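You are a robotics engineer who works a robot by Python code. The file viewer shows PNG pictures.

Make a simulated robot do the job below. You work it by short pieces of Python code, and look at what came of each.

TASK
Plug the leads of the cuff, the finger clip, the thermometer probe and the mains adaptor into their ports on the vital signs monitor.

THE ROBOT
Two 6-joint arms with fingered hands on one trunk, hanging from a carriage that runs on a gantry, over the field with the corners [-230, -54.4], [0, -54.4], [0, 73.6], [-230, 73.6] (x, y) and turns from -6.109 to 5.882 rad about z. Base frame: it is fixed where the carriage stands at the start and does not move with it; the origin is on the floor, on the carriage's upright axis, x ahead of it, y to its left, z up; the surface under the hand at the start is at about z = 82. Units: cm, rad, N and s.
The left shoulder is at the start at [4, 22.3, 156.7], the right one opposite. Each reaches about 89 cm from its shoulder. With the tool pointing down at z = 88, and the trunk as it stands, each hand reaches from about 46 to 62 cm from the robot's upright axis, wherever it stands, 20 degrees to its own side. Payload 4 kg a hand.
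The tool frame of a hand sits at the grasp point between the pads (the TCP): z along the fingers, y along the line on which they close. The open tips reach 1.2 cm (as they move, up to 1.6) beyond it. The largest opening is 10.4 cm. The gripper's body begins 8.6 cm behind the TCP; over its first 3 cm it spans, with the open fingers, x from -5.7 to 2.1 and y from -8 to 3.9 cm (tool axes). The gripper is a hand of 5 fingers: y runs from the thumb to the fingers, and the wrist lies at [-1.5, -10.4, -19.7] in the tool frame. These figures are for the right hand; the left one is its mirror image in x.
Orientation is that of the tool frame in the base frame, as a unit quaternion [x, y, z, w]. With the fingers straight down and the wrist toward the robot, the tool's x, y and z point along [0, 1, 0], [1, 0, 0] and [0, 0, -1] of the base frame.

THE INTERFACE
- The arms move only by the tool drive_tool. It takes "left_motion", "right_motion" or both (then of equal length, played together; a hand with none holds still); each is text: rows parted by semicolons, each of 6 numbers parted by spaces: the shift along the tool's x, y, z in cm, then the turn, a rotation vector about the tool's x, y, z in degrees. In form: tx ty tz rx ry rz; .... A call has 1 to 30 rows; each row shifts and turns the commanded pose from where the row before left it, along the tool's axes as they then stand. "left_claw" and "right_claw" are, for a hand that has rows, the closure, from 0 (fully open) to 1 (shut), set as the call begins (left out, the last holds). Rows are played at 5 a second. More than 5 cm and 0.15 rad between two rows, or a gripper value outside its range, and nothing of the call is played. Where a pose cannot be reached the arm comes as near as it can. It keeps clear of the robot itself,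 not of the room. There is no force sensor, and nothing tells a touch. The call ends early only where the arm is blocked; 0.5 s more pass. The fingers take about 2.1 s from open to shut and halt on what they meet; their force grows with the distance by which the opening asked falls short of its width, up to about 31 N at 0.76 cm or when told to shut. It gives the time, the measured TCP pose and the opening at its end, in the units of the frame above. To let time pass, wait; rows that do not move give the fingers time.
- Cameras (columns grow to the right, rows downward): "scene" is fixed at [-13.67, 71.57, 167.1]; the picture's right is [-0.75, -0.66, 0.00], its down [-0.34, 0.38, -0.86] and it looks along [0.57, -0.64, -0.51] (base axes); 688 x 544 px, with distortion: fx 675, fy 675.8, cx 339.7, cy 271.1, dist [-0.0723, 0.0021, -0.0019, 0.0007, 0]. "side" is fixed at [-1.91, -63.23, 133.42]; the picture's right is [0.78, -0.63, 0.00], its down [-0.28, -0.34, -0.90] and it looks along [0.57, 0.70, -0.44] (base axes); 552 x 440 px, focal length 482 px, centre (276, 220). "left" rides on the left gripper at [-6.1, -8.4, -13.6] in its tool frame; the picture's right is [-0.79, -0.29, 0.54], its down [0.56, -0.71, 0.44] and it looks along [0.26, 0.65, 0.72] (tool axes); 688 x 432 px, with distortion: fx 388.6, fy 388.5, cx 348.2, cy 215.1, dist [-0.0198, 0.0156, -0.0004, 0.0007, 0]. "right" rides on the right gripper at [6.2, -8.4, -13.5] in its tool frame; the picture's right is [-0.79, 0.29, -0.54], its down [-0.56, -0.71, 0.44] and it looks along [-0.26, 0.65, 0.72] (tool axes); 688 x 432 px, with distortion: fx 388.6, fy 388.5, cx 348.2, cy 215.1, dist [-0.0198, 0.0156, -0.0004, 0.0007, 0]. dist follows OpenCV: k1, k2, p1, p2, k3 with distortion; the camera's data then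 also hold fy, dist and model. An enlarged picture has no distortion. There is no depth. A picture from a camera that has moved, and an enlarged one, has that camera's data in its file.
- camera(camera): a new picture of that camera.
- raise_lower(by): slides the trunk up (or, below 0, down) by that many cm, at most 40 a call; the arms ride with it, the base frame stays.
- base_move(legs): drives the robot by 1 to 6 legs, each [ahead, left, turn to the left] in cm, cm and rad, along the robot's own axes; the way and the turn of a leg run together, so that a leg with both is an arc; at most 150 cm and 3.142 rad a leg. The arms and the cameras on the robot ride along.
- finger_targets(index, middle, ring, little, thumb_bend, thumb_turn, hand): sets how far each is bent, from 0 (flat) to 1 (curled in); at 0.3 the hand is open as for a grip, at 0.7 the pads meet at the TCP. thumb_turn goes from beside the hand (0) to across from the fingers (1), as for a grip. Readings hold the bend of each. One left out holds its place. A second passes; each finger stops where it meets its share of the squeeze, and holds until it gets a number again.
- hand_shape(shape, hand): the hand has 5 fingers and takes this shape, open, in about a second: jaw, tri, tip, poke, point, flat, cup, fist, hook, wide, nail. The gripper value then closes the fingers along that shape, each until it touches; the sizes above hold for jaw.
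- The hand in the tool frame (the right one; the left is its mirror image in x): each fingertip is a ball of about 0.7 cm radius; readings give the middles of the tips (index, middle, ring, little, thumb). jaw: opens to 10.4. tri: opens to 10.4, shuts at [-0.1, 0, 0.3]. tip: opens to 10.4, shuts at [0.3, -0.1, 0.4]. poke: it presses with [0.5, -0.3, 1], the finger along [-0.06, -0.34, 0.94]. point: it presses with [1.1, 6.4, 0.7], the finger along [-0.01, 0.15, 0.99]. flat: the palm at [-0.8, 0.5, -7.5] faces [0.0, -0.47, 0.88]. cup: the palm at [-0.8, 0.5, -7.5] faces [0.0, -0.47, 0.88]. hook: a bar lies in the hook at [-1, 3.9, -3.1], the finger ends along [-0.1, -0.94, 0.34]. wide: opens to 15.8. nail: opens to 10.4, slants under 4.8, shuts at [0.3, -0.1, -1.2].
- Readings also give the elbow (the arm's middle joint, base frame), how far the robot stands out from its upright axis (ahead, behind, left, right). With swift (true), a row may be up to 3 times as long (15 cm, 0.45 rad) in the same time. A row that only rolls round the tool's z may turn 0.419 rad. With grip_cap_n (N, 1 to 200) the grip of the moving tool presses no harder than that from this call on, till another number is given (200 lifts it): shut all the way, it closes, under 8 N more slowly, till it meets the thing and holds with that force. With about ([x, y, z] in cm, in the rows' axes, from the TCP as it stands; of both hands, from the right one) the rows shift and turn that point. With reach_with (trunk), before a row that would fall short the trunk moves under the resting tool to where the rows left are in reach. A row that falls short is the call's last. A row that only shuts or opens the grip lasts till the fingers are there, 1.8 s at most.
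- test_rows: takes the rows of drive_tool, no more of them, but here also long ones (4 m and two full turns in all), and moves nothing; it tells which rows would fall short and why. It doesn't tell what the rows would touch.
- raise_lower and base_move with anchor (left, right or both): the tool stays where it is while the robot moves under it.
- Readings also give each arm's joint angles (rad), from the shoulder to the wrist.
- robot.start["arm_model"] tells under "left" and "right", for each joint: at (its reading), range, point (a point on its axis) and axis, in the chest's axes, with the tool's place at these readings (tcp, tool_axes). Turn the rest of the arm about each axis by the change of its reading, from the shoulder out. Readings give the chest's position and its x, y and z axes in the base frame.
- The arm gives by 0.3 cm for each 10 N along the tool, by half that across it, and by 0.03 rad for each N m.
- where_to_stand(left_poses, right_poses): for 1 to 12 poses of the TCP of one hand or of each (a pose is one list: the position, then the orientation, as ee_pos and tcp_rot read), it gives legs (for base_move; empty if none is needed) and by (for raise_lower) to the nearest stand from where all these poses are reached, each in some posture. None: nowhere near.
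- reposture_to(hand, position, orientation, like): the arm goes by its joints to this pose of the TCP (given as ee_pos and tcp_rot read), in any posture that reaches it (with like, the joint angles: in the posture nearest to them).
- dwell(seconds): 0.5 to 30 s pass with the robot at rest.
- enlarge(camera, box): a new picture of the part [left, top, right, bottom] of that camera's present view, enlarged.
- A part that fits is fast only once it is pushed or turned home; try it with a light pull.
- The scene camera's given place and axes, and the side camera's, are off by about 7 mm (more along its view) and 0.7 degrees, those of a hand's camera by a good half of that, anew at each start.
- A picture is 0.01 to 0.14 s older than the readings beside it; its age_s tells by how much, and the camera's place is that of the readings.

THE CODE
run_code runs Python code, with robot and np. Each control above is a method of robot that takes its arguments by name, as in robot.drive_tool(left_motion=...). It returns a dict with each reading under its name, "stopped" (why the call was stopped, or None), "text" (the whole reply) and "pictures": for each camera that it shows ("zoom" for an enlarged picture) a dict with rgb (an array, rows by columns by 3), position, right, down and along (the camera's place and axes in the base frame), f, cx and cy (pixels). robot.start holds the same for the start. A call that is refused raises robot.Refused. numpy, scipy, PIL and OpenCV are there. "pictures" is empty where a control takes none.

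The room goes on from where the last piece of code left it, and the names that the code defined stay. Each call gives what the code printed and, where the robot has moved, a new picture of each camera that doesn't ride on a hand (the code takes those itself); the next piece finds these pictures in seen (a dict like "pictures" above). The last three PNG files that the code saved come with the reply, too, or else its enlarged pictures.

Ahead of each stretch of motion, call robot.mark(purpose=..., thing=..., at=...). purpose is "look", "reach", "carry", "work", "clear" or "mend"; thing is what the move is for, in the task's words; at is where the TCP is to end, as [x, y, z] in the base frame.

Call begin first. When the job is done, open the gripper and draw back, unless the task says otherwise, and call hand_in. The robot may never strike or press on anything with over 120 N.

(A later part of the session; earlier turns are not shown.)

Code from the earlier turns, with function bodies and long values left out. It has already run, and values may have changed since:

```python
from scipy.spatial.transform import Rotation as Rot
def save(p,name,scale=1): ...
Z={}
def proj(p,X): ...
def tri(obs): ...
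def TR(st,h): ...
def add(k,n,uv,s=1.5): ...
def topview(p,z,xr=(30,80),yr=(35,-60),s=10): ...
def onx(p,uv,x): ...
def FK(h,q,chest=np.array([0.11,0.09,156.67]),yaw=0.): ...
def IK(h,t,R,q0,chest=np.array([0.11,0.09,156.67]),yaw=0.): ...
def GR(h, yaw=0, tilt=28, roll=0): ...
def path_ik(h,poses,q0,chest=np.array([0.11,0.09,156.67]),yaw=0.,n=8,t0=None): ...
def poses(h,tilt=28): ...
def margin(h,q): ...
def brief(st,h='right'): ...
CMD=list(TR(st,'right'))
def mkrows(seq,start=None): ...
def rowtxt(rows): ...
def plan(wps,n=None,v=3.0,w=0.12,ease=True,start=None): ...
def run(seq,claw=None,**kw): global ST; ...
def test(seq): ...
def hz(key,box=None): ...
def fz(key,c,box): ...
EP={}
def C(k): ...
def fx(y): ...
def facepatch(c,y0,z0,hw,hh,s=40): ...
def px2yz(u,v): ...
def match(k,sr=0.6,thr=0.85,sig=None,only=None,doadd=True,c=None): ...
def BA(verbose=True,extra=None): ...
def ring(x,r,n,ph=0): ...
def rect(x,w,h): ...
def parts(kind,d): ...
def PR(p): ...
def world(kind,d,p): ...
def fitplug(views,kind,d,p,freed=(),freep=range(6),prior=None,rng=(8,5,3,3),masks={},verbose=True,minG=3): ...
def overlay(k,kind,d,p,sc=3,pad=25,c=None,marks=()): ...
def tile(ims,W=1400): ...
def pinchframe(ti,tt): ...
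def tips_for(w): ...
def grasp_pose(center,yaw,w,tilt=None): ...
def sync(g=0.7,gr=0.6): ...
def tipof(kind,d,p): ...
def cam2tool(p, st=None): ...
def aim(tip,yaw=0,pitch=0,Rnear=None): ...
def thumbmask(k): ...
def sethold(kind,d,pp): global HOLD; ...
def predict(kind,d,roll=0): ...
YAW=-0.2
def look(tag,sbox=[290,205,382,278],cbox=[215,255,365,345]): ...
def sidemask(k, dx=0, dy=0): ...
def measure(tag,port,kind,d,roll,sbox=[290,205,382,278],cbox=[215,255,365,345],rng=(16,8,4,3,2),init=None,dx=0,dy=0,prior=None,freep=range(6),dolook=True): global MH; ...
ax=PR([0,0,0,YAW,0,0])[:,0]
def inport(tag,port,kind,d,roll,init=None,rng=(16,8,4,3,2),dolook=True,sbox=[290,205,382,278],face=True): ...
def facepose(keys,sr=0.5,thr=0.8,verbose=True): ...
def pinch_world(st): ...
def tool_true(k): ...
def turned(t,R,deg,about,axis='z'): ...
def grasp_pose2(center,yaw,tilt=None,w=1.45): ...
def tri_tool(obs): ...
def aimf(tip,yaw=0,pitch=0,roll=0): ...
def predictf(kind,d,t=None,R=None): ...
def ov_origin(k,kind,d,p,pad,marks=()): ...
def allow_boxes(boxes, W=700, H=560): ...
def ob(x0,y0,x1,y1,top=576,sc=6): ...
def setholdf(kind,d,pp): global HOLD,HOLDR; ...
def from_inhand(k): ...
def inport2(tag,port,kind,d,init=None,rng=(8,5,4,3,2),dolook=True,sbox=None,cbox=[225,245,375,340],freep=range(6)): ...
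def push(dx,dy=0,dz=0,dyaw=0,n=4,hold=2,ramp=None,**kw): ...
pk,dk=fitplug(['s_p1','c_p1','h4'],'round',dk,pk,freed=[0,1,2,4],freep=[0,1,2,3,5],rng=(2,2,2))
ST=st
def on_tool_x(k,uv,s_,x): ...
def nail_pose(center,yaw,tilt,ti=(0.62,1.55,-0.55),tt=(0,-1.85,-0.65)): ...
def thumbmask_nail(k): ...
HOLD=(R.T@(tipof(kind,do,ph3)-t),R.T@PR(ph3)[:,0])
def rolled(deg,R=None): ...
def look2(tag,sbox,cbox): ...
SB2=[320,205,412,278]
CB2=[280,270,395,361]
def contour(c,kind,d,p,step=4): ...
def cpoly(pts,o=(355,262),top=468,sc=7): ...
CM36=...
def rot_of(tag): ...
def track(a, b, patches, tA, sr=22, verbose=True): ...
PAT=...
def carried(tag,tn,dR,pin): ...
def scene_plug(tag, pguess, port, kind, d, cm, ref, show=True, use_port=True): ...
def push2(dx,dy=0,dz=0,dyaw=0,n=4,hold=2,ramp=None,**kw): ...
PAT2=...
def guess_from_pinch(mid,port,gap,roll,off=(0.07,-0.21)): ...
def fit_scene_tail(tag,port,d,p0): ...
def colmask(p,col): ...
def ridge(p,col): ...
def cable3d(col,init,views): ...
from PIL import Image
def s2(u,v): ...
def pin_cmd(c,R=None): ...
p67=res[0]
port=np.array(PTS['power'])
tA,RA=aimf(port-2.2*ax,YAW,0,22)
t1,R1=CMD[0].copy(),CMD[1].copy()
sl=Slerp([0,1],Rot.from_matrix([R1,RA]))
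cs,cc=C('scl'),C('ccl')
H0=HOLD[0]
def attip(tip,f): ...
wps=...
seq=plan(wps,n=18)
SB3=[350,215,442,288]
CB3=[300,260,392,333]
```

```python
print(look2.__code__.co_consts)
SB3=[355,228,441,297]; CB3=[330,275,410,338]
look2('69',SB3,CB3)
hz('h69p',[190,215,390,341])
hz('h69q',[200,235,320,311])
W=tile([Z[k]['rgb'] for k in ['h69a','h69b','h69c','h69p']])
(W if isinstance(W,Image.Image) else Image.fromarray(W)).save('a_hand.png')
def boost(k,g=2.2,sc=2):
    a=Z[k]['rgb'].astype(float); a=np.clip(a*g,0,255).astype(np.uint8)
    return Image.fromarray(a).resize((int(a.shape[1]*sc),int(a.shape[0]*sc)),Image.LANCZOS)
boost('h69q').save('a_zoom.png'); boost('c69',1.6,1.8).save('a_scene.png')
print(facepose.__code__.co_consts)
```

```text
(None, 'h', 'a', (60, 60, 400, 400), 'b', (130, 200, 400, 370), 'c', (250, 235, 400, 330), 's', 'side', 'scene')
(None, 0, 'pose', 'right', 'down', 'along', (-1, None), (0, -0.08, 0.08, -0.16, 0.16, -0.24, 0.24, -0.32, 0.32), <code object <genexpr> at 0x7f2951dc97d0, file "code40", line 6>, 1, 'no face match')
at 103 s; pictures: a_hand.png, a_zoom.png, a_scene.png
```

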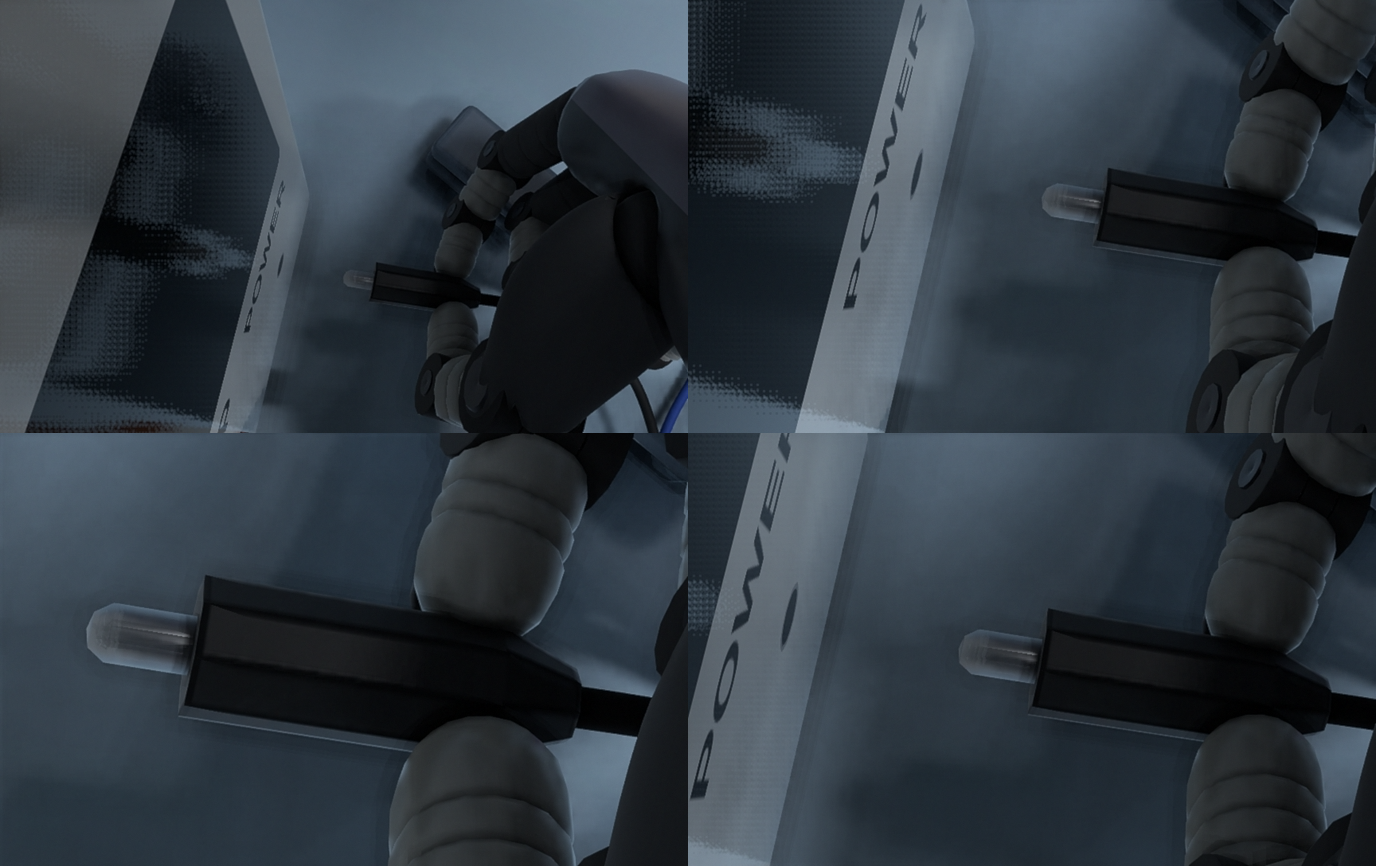

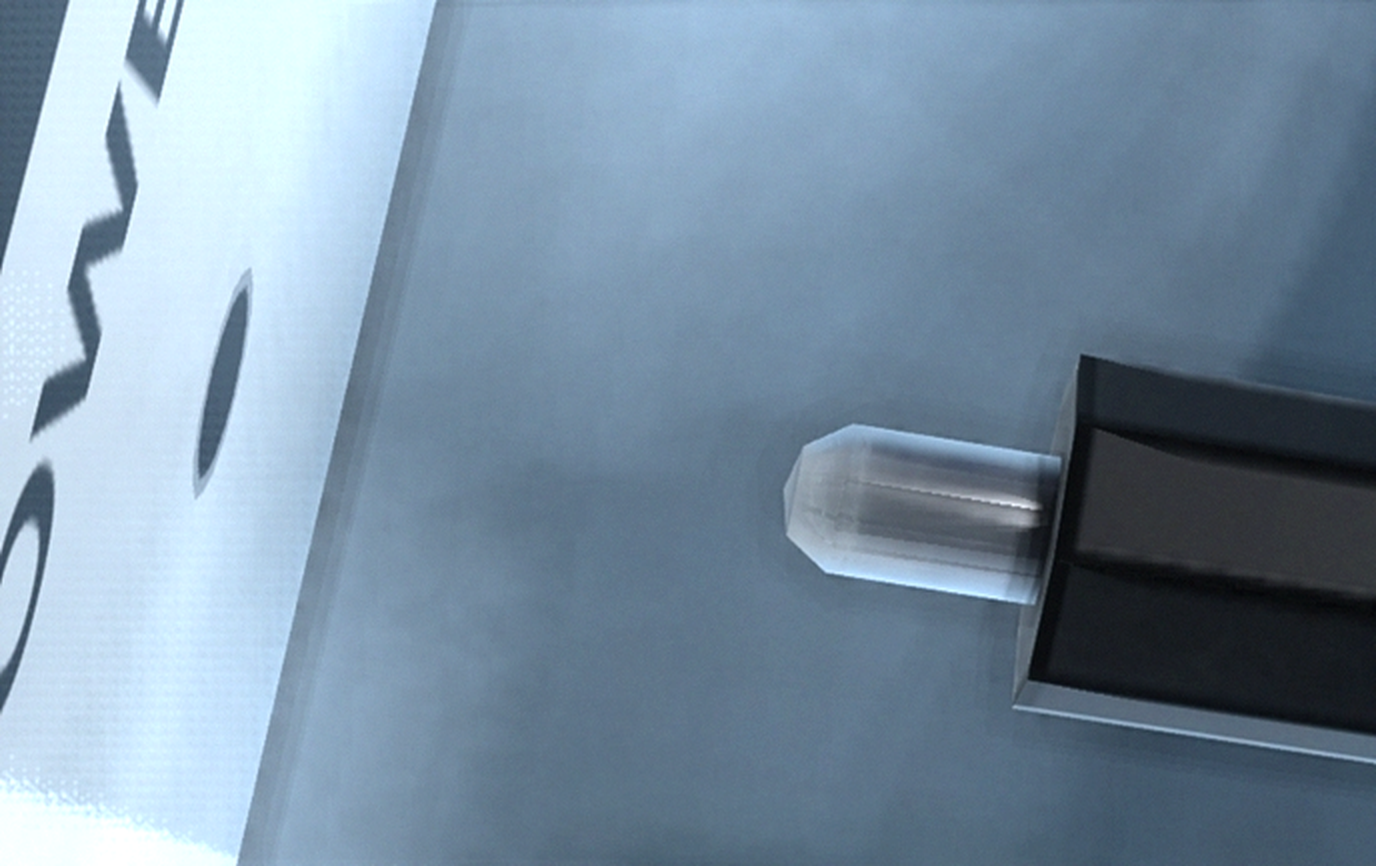

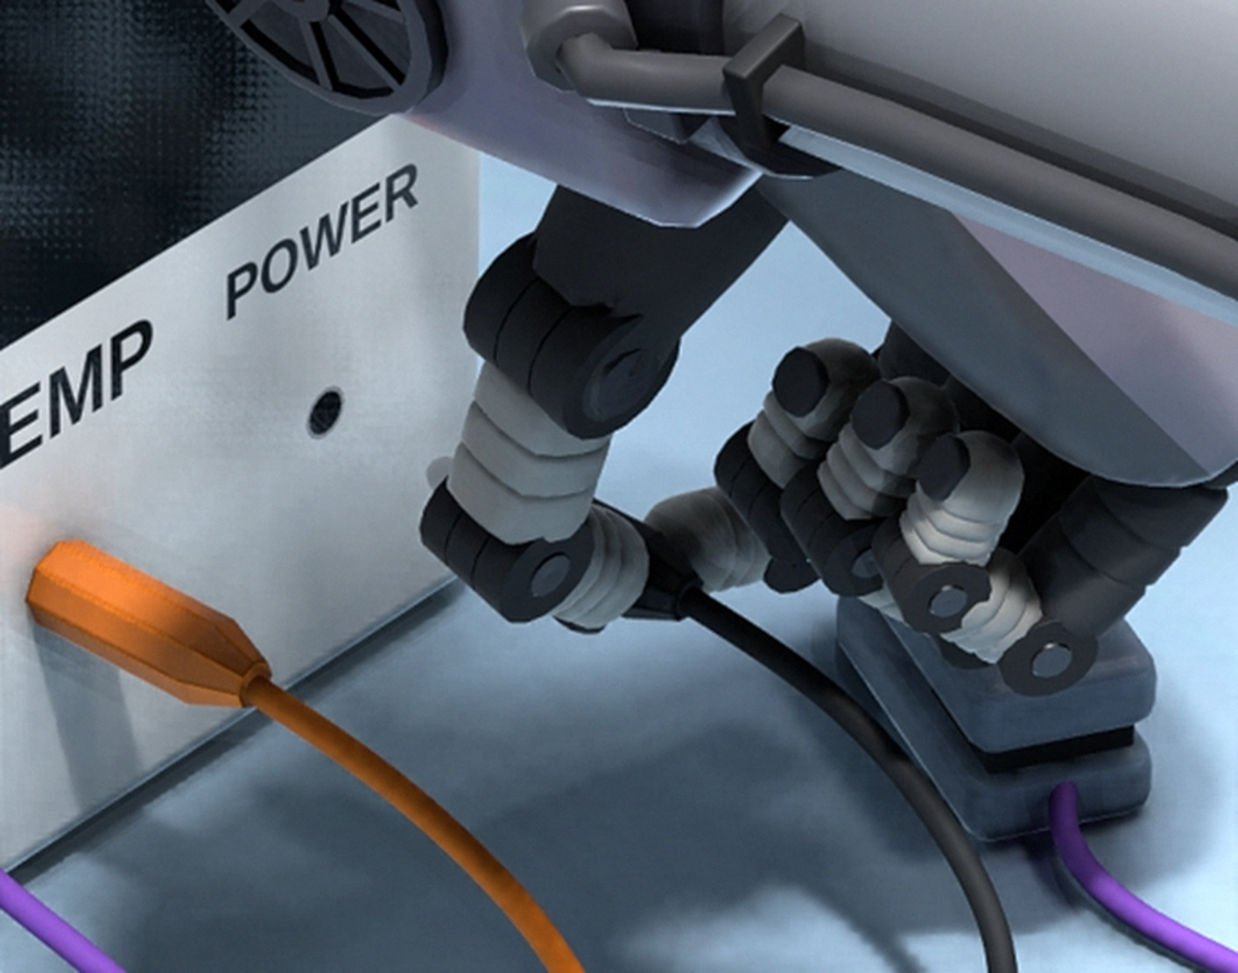

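```python
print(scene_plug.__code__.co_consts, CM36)
r=facepose(['h69a','h69b','h69p'])
print(r)
print([ (k,Z[k].get('pose')) for k in ['h69a','h69c','h69q']], list(EP.keys())[-3:])
for k in ['h69q','h69p']:
    print(k,'port proj',proj(C(k),port))
print('scene port',proj(C('c69'),port))
```

```text
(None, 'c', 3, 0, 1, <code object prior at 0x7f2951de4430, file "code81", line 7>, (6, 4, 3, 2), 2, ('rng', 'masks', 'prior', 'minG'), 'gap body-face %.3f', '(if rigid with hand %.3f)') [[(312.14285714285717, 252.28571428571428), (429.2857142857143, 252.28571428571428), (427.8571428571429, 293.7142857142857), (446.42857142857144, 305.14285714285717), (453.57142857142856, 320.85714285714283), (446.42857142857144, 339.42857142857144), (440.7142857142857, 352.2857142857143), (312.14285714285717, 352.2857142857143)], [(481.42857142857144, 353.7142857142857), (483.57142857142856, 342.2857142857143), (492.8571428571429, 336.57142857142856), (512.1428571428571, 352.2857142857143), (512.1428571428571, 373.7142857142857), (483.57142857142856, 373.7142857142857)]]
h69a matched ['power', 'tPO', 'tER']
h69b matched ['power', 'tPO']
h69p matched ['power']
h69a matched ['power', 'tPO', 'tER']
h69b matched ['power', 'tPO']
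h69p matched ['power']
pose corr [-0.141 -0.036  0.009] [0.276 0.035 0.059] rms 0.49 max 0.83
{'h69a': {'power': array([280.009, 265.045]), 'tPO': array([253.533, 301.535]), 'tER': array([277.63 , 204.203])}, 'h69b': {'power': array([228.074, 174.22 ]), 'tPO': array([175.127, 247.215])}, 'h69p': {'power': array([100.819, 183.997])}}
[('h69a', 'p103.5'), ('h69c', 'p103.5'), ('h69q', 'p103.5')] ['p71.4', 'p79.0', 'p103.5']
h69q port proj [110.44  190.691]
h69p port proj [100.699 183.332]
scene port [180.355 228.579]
at 103 s; pictures: none, as the robot has not moved
```

```python
CM69=[[(x/1.8,y/1.8) for x,y in [(470,330),(615,440),(600,492),(598,505),(625,520),(652,545),(652,590),(632,612),(622,632),(570,640),(515,627),(414,535),(421,495),(444,484),(449,455)]],
      [(x/1.8,y/1.8) for x,y in [(684,592),(704,580),(740,610),(720,640),(680,622)]]]
mk=thumbmask_nail('h69c')
tt_,Rt_=tool_true('h69c'); print('tool true-cmd',tt_-CMD[0],np.degrees(Rot.from_matrix(Rt_@CMD[1].T).as_rotvec()))
t7,R7=tool_true('z67')
Rp=Rt_@R7.T@PR(p67); g=np.r_[tt_+Rt_@R7.T@(p67[:3]-t7),Rot.from_matrix(Rp).as_euler('ZYX',degrees=True)]
print('carried',g)
r1=fitplug(['h69c'],'round',np.array(dk),g,freed=(),freep=[0,1,3],rng=(14,8,5),masks={'h69c':mk})
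r1=fitplug(['h69c'],'round',np.array(dk),r1[0],freed=(),freep=[0,1,2,3,4],rng=(5,3,3),masks={'h69c':mk})
r2=fitplug(['h69c','c69'],'round',np.array(dk),r1[0],freed=(),freep=[0,1,2,3,4],rng=(6,4,3,2),masks={'h69c':mk,'c69':CM69},minG=2)
r3=fitplug(['h69c','c69'],'round',np.array(dk),r2[0],freed=(0,1,2,4,5),freep=[0,1,2,3,4],rng=(4,3,2),masks={'h69c':mk,'c69':CM69},minG=2)
for r in (r1,r2,r3):
    tp_=tipof('round',r[1],r[0]); print('tip-port',np.round(tp_-port,3),'yaw,pitch',np.round(r[0][3:5],2))
Z['tmp']=dict(Z['c69']); Z['tmp']['rgb']=np.clip(Z['c69']['rgb']*1.8,0,255).astype(np.uint8)
Image.fromarray(overlay('tmp','round',r3[1],r3[0],sc=6,pad=20)).save('a_scene.png')
Z['tmp']=dict(Z['h69c']); Z['tmp']['rgb']=np.clip(Z['h69c']['rgb']*2.2,0,255).astype(np.uint8)
Image.fromarray(overlay('tmp','round',r3[1],r3[0],sc=2,pad=30)).save('a_hand.png')
```

```text
tool true-cmd [ 0.063  0.061 -0.036] [-0.28   0.465  0.413]
carried [ 62.14  -19.538  87.007   0.163   1.095  20.341]
pose [ 62.127 -19.533  87.007  -0.326   1.095  20.341] dims [1.167 2.814 0.842 0.55  0.902 0.55  0.16 ] med res 0.70 [('h69c', 226)]
pose [ 62.155 -19.551  86.783  -0.572   5.653  20.341] dims [1.167 2.814 0.842 0.55  0.902 0.55  0.16 ] med res 0.47 [('h69c', 215)]
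pose [ 62.155 -19.552  86.763  -0.29    3.593  20.341] dims [1.167 2.814 0.842 0.55  0.902 0.55  0.16 ] med res 0.51 [('h69c', 231), ('c69', 22)]
pose [ 62.172 -19.554  86.738  -0.089   1.612  20.341] dims [1.182 2.856 0.856 0.55  0.888 0.54  0.16 ] med res 0.38 [('h69c', 232), ('c69', 27)]
tip-port [-2.008  0.028 -0.263] yaw,pitch [-0.57  5.65]
tip-port [-2.006  0.031 -0.251] yaw,pitch [-0.29  3.59]
tip-port [-2.     0.033 -0.244] yaw,pitch [-0.09  1.61]
at 103 s; pictures: a_scene.png, a_hand.png
```

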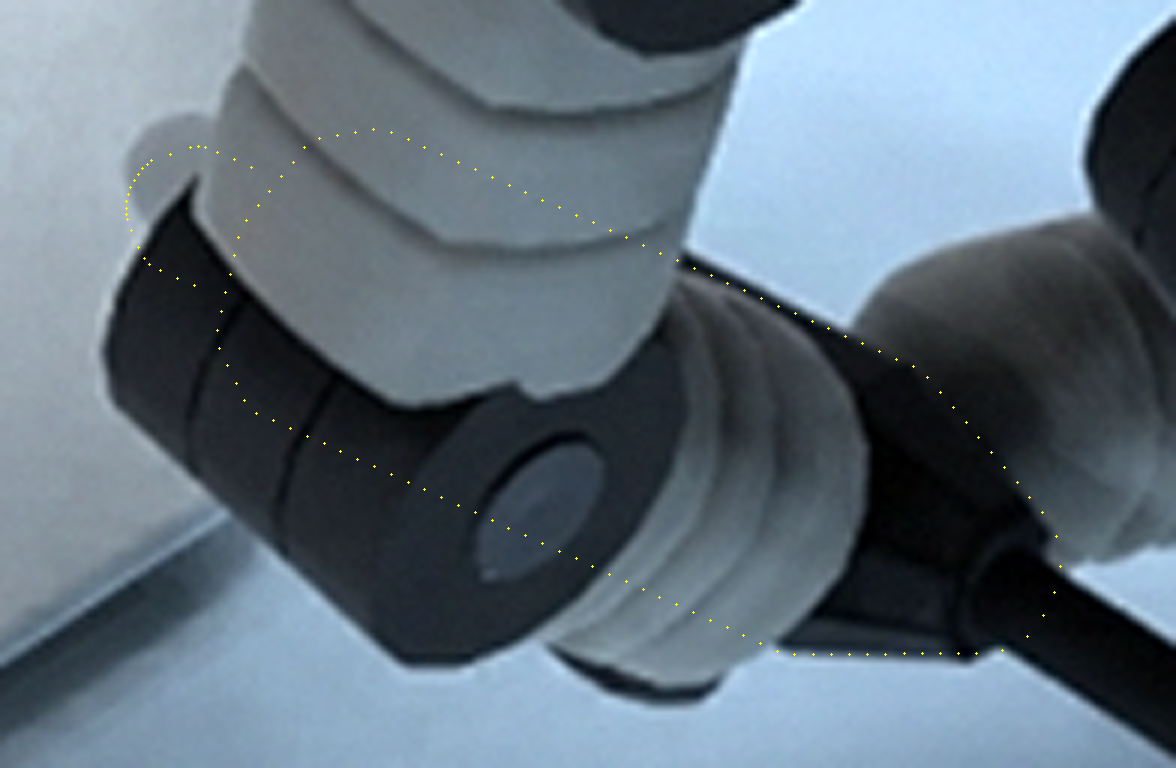

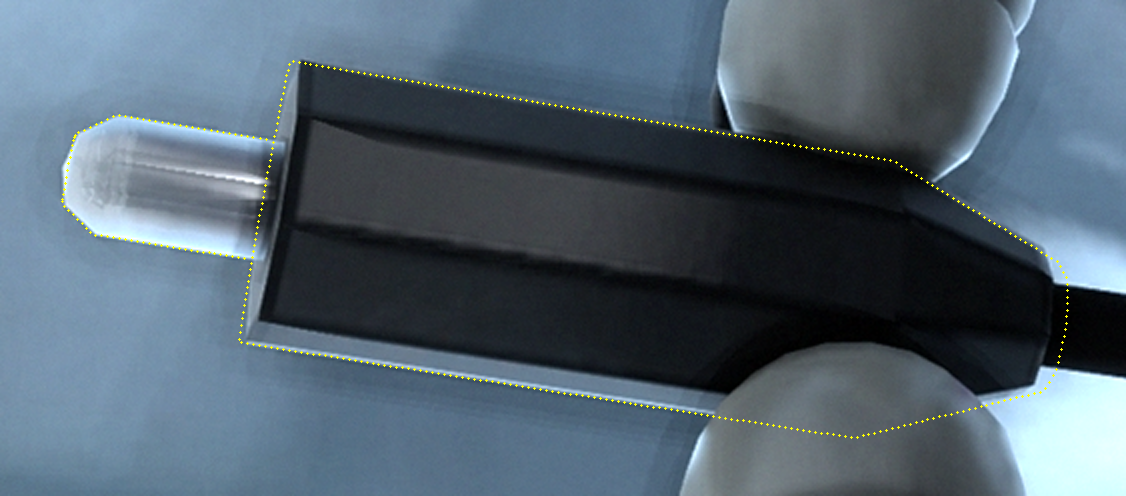

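```python
# several pictures averaged to cut the grain
def avg(key,camn,box,n=4):
    ims=[]
    for i in range(n):
        (hz(key,box) if camn=='right' else fz(key,camn,box)); ims.append(Z[key]['rgb'].astype(float))
    Z[key]['rgb']=np.clip(np.mean(ims,0),0,255).astype(np.uint8)
avg('c69z','scene',[345,293,385,325])
a=Z['c69z']['rgb'].astype(float)
Image.fromarray(np.clip(a*2.0,0,255).astype(np.uint8)).resize((1376,1088),Image.LANCZOS).save('a_scene.png')
print(a.shape, proj(C('c69z'),port))
```

```text
(541, 688, 3) [130.525 158.429]
at 103 s; pictures: a_scene.png
```

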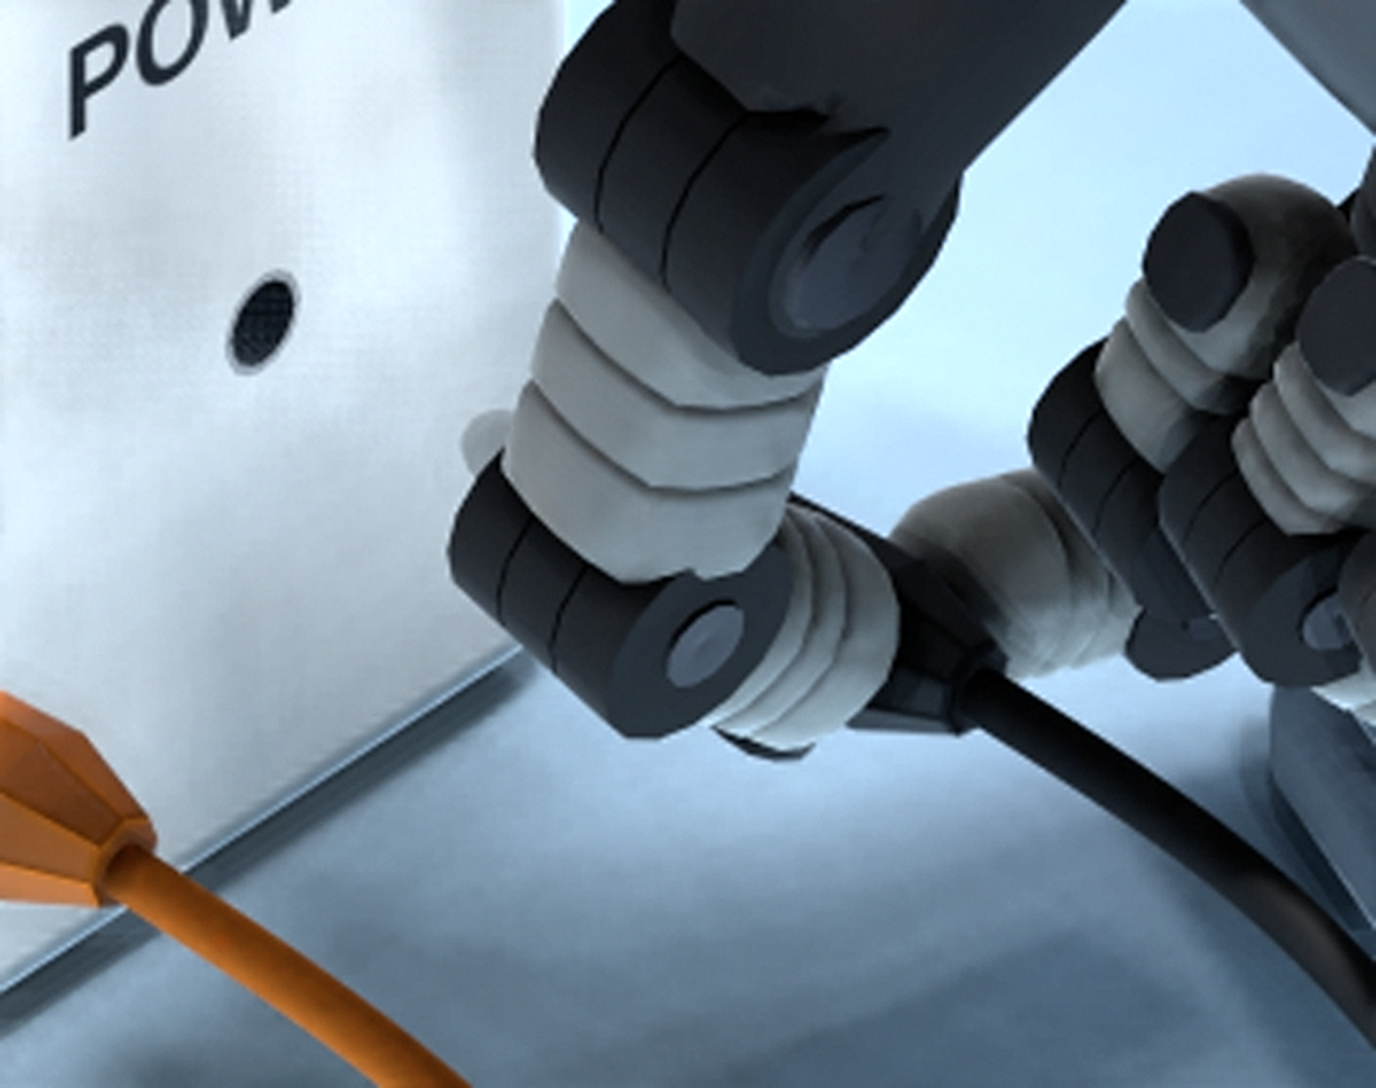

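```python
def allow(poly,W=688,H=544):
    # mask polygons that leave only the box (x0,y0,x1,y1) free
    x0,y0,x1,y1=poly
    return [[(-50,-50),(W+50,-50),(W+50,y0),(-50,y0)],[(-50,y1),(W+50,y1),(W+50,H+50),(-50,H+50)],[(-50,-50),(x0,-50),(x0,H+50),(-50,H+50)],[(x1,-50),(W+50,-50),(W+50,H+50),(x1,H+50)]]
dk2=np.array([1.182,2.83,0.83,0.55,0.895,0.545,0.16])
g=np.array([62.165,-19.55,86.85,-0.1,-0.4,20])
ms={'h69c':allow((70,150,185,260)),'c69z':allow((220,190,251,226))}
r=fitplug(['h69c','c69z'],'round',dk2,g,freed=(),freep=[0,1,2],rng=(6,4,3),masks=ms,minG=1.0)
tipP=tipof('round',dk2,r[0]); print('tip-port',np.round(tipP-port,3))
tl=tri([(C('h69c'),(581.5,277.5)),(C('c69z'),(978/2-0.25,688/2.011-0.25))]); print('tail',tl, tl[0]-port)
v=tipP-tl[0]; print('len',np.linalg.norm(v),'yaw',np.degrees(np.arctan2(v[1],v[0])),'pitch',-np.degrees(np.arcsin(v[2]/np.linalg.norm(v))))
p69=r[0].copy(); p69[3]=np.degrees(np.arctan2(v[1],v[0])); p69[4]=-np.degrees(np.arcsin(v[2]/np.linalg.norm(v)))
p69[:3]=tipP-dk2[4]*PR(p69)[:,0]
Z['tmp']=dict(Z['c69z']); Z['tmp']['rgb']=np.clip(Z['c69z']['rgb']*1.8,0,255).astype(np.uint8)
Image.fromarray(overlay('tmp','round',dk2,p69,sc=3,pad=30)).save('a_scene.png')
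Z['tmp']=dict(Z['h69c']); Z['tmp']['rgb']=np.clip(Z['h69c']['rgb']*2.2,0,255).astype(np.uint8)
Image.fromarray(overlay('tmp','round',dk2,p69,sc=2,pad=30)).save('a_hand.png')
```

```text
pose [ 62.155 -19.541  86.885  -0.1    -0.4    20.   ] dims [1.182 2.83  0.83  0.55  0.895 0.545 0.16 ] med res 0.36 [('h69c', 65), ('c69z', 14)]
tip-port [-2.011  0.045 -0.066]
tail (array([ 58.473, -19.505,  86.873]), [0.027, 0.027]) [-6.587  0.083 -0.084]
len 4.5764217154003655 yaw -0.4743228286900518 pitch -0.22267675621140026
at 103 s; pictures: a_scene.png, a_hand.png
```

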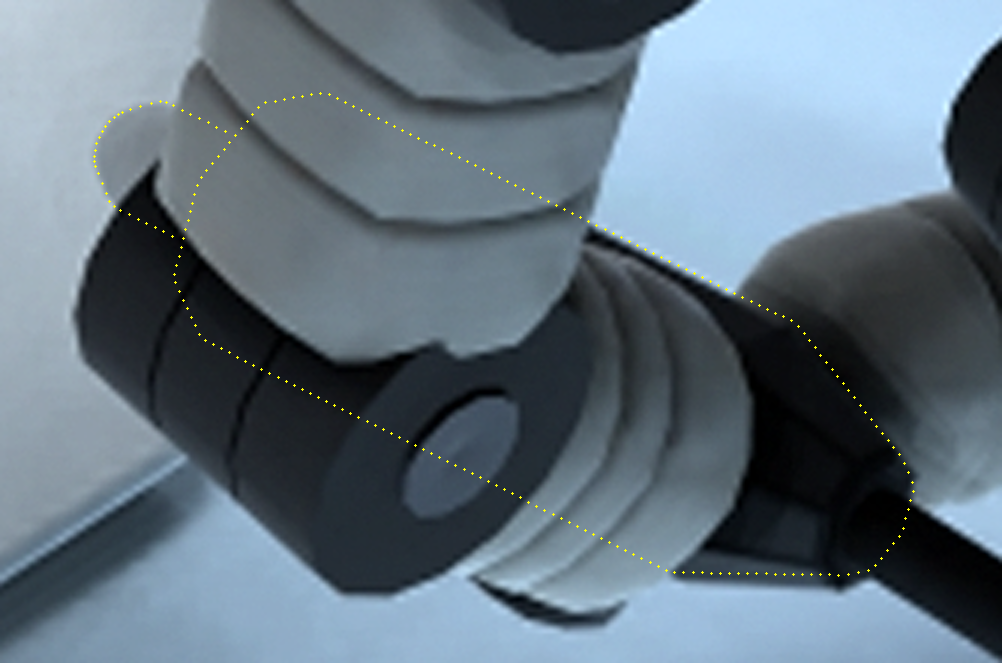

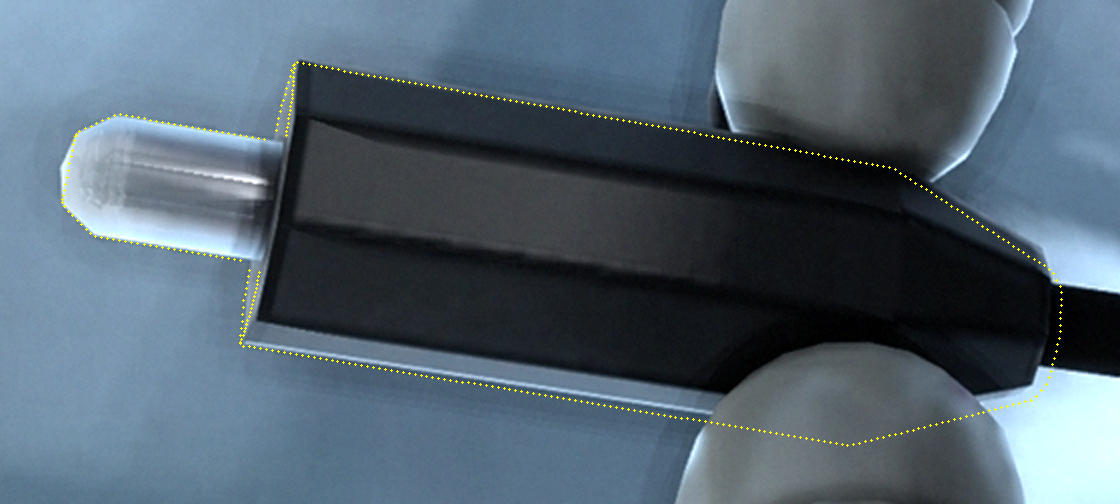

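```python
tA69,RA69=tool_true('h69c')
INH69=(RA69.T@(tipP-tA69), RA69.T@PR(p69))
t1,R1=CMD[0].copy(),CMD[1].copy()
d=1.8*ax+np.array([0,-0.035,0.06])
seq=[(t1+d*f,R1) for f in (0.25,0.55,0.82,1.0)]
robot.mark(purpose='carry',thing="the mains adaptor's plug",at=[round(float(x),1) for x in seq[-1][0]])
run(seq)
look2('70',SB3,CB3)
hz('h70q',[230,240,350,316]); avg('c70z','scene',[345,293,385,325],2)
W=Image.new('RGB',(1240,1090))
for i,k in enumerate(['69','70']):
    W.paste(Image.fromarray(np.clip(Z['s'+k]['rgb']*1.5,0,255).astype(np.uint8)),(0,545*i)); W.paste(Image.fromarray(np.clip(Z['c'+k]['rgb']*1.5,0,255).astype(np.uint8)),(552,545*i))
W.save('a_fix.png')
boost('h70q').save('a_zoom.png'); boost('c70z',2.0,2).save('a_scene.png')
```

```text
t 104.7 stopped None pos [61.32, -19.44, 85.69] q [0.961, -0.154, 0.144, -0.18] w 0.68 tips [0.7, 0.8, -1.16] [0.05, -1.58, -1.38] bend [0.75, 0.97, 0.99, 1.0, 0.5, 1.0] j [0.524, 0.466, 0.0, 0.869, 0.108, -1.309, 1.92] chest [-2.76, 27.41, 136.87]
  read-cmd [ 0.014  0.069 -0.213] [-0.089  0.499  0.408]
at 105 s; pictures: scene, side, a_fix.png, a_zoom.png, a_scene.png
```

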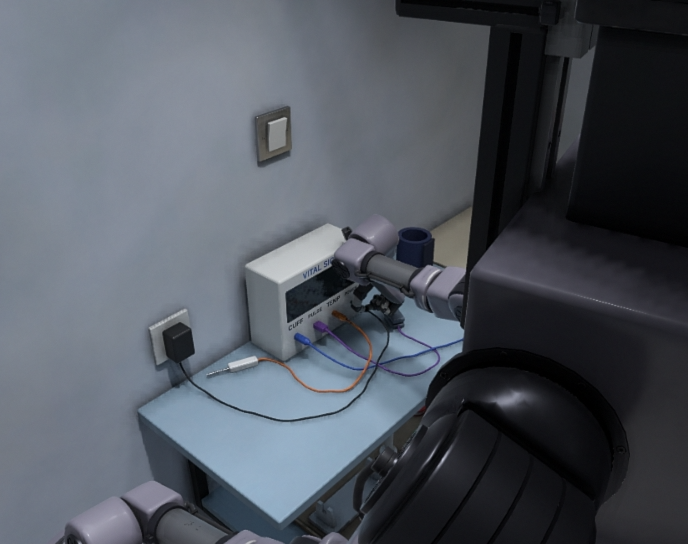

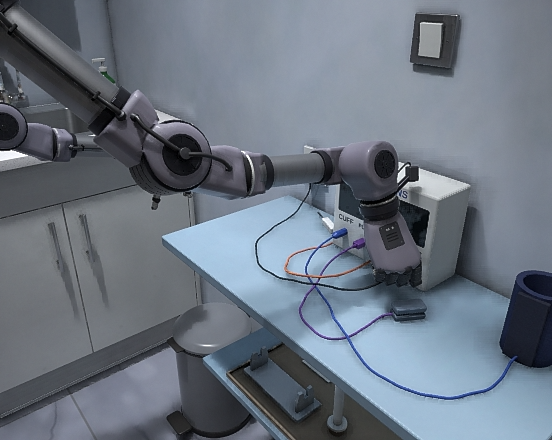

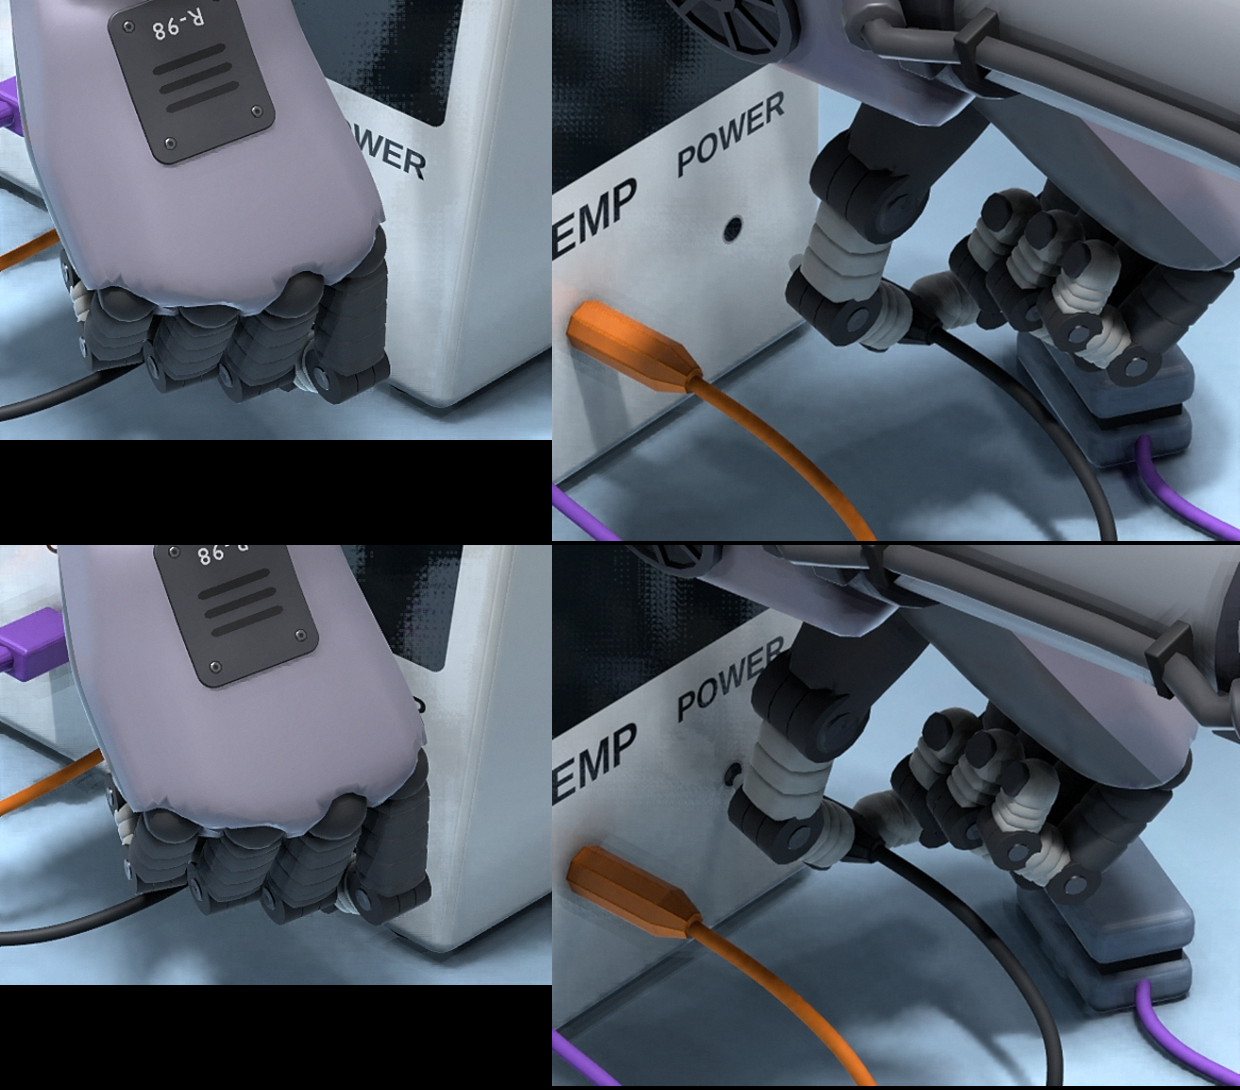

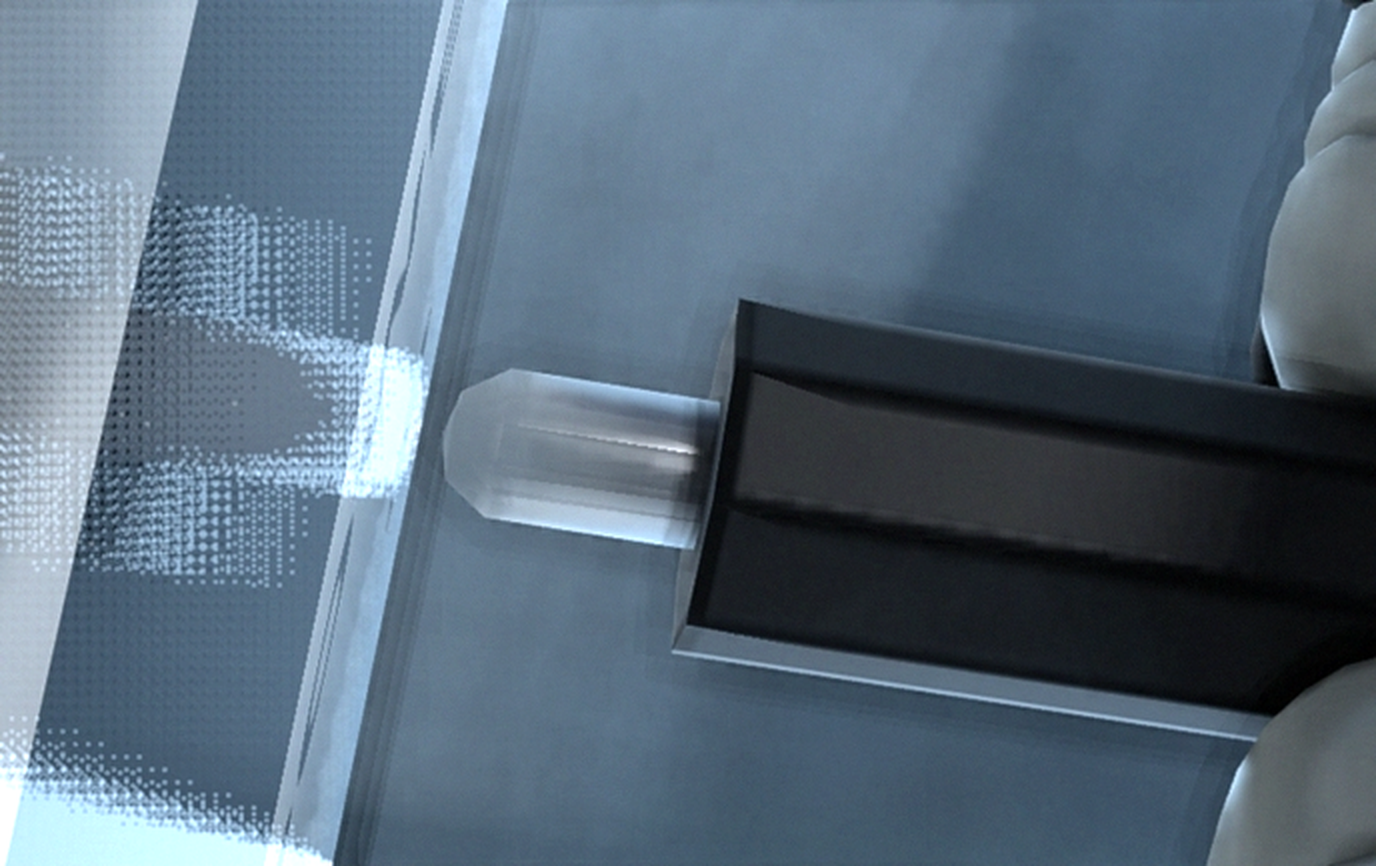

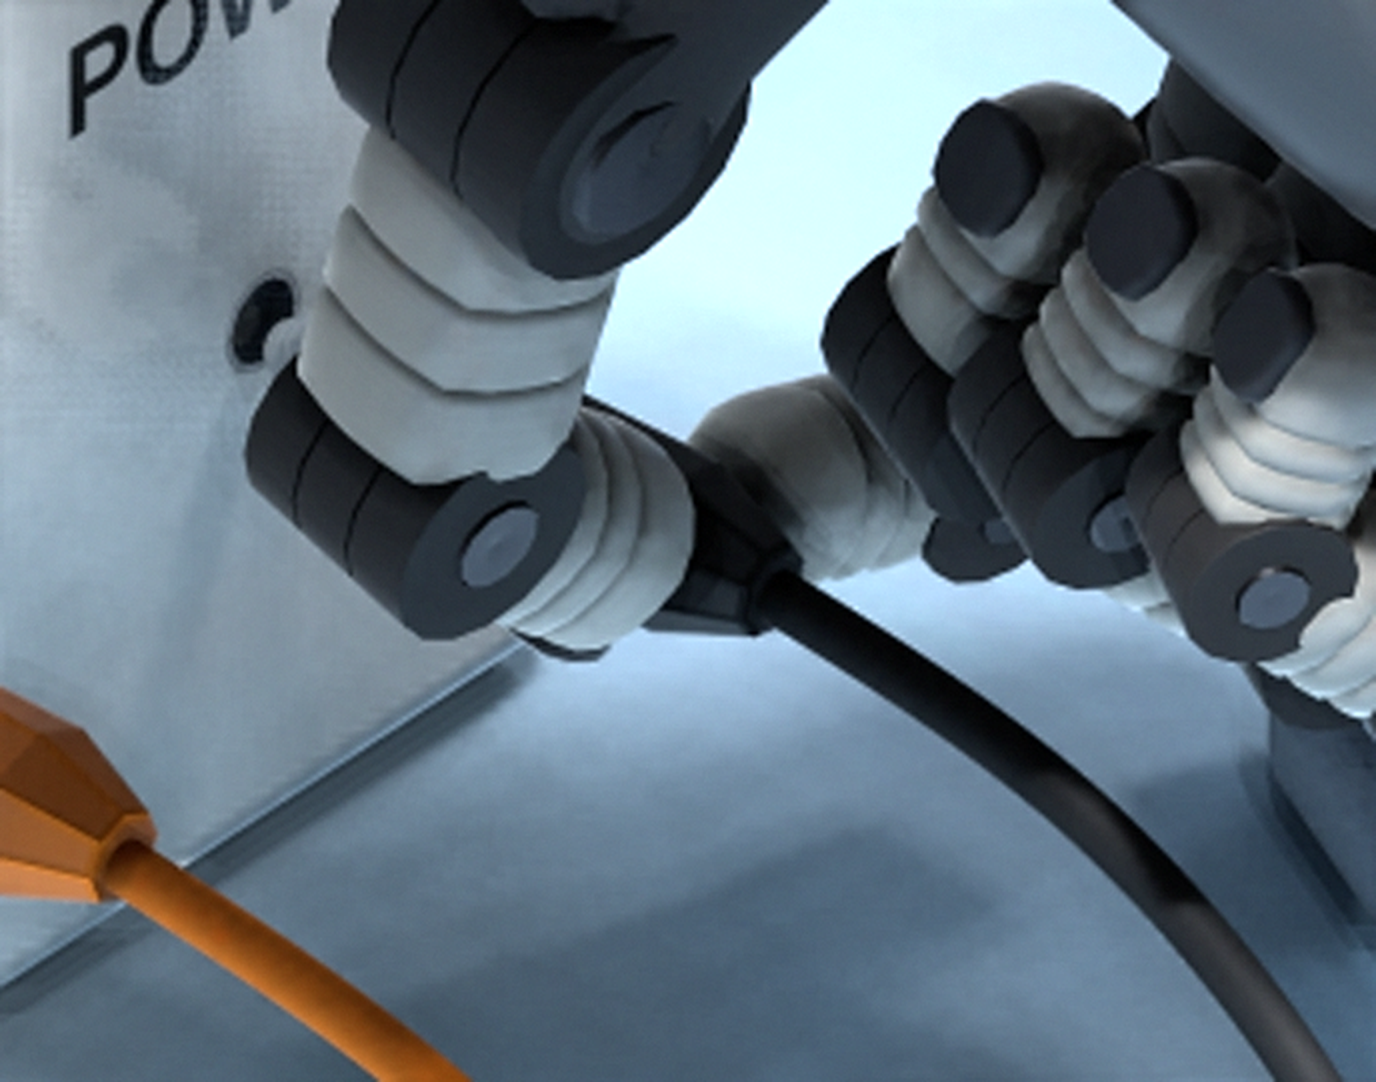

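```python
PAT3=[('s',(322,377),18,(0.7,3.5,-2.5)),('s',(229,378),16,(-1,3.5,-2.7)),('s',(300,292),18,(-1,4,-7)),('s',(257,111),14,(0,0,-12)),('s',(170,143),14,(-2,0,-12)),
      ('c',(303,318),16,(0,-3.3,-1.8)),('c',(335,225),20,(0,-4,-4.5)),('c',(527,330),18,(-4.5,0.5,-4)),('c',(447,215),16,(-1,-0.5,-5.5)),('c',(585,367),14,(-4.8,2,-4.5))]
r=track('69','70',PAT3,tA69); print(r)
```

```text
track [ 1.824  0.007 -0.026] rot [-0.027 -0.115 -0.067] res px [ 0.2  0.3 -0.2 -0.6 -0.2 -0.1  0.1  0.   0.   0.1  0.  -0.1 -0.   0.2  0.3  0.  -0.2 -0.1 -0.  -0. ] [0.97, 0.96, 0.98, 0.94, 0.94, 0.99, 1.0, 0.99, 0.99, 0.99]
(array([ 61.392, -19.399,  85.781]), array([[ 1.   ,  0.   , -0.003],
       [-0.   ,  1.   ,  0.002],
       [ 0.003, -0.002,  1.   ]]))
at 105 s; pictures: none, as the robot has not moved
```

```python
t1,R1=CMD[0].copy(),CMD[1].copy()
lat=np.array([0,-0.05,0.12])
seq=[(t1+lat+ax*0.08,R1),(t1+lat+ax*0.3,R1),(t1+lat+ax*0.55,R1)]
robot.mark(purpose='work',thing="the mains adaptor's plug",at=[round(float(x),1) for x in seq[-1][0]])
run(seq)
def look3(tag):
    look2(tag,SB3,CB3); hz('h%sq'%tag,[250,225,400,319]); avg('c%sz'%tag,'scene',[345,293,385,325],2)
    boost('h%sq'%tag).save('a_zoom.png'); boost('c%sz'%tag,2.0,1.5).save('a_scene.png')
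look3('71')
r=track('69','71',PAT3,tA69); print('tip-port if rigid',r[0]+r[1]@RA69@INH69[0]-port)
```

```text
t 105.7 stopped None pos [61.73, -19.47, 85.71] q [0.961, -0.154, 0.145, -0.18] w 0.67 tips [0.7, 0.8, -1.16] [0.05, -1.58, -1.38] bend [0.75, 0.97, 0.99, 1.0, 0.5, 1.0] j [0.552, 0.463, 0.0, 0.827, 0.099, -1.293, 1.909] chest [-2.79, 27.41, 136.87]
  read-cmd [-0.126  0.091 -0.313] [-0.107  0.39   0.387]
track [ 2.259 -0.143 -0.042] rot [-0.129  0.019  0.092] res px [ 0.1  0.4 -0.1 -0.2 -0.2  0.1  0.  -0.1  0.   0.4 -0.8 -0.6 -0.8  0.2  1.   0.1 -0.1 -0.1  0.4 -0.2] [0.96, 0.95, 0.98, 0.93, 0.9, 0.99, 1.0, 0.99, 0.97, 0.95]
tip-port if rigid [ 0.246 -0.087 -0.102]
at 106 s; pictures: scene, side, a_zoom.png, a_scene.png
```

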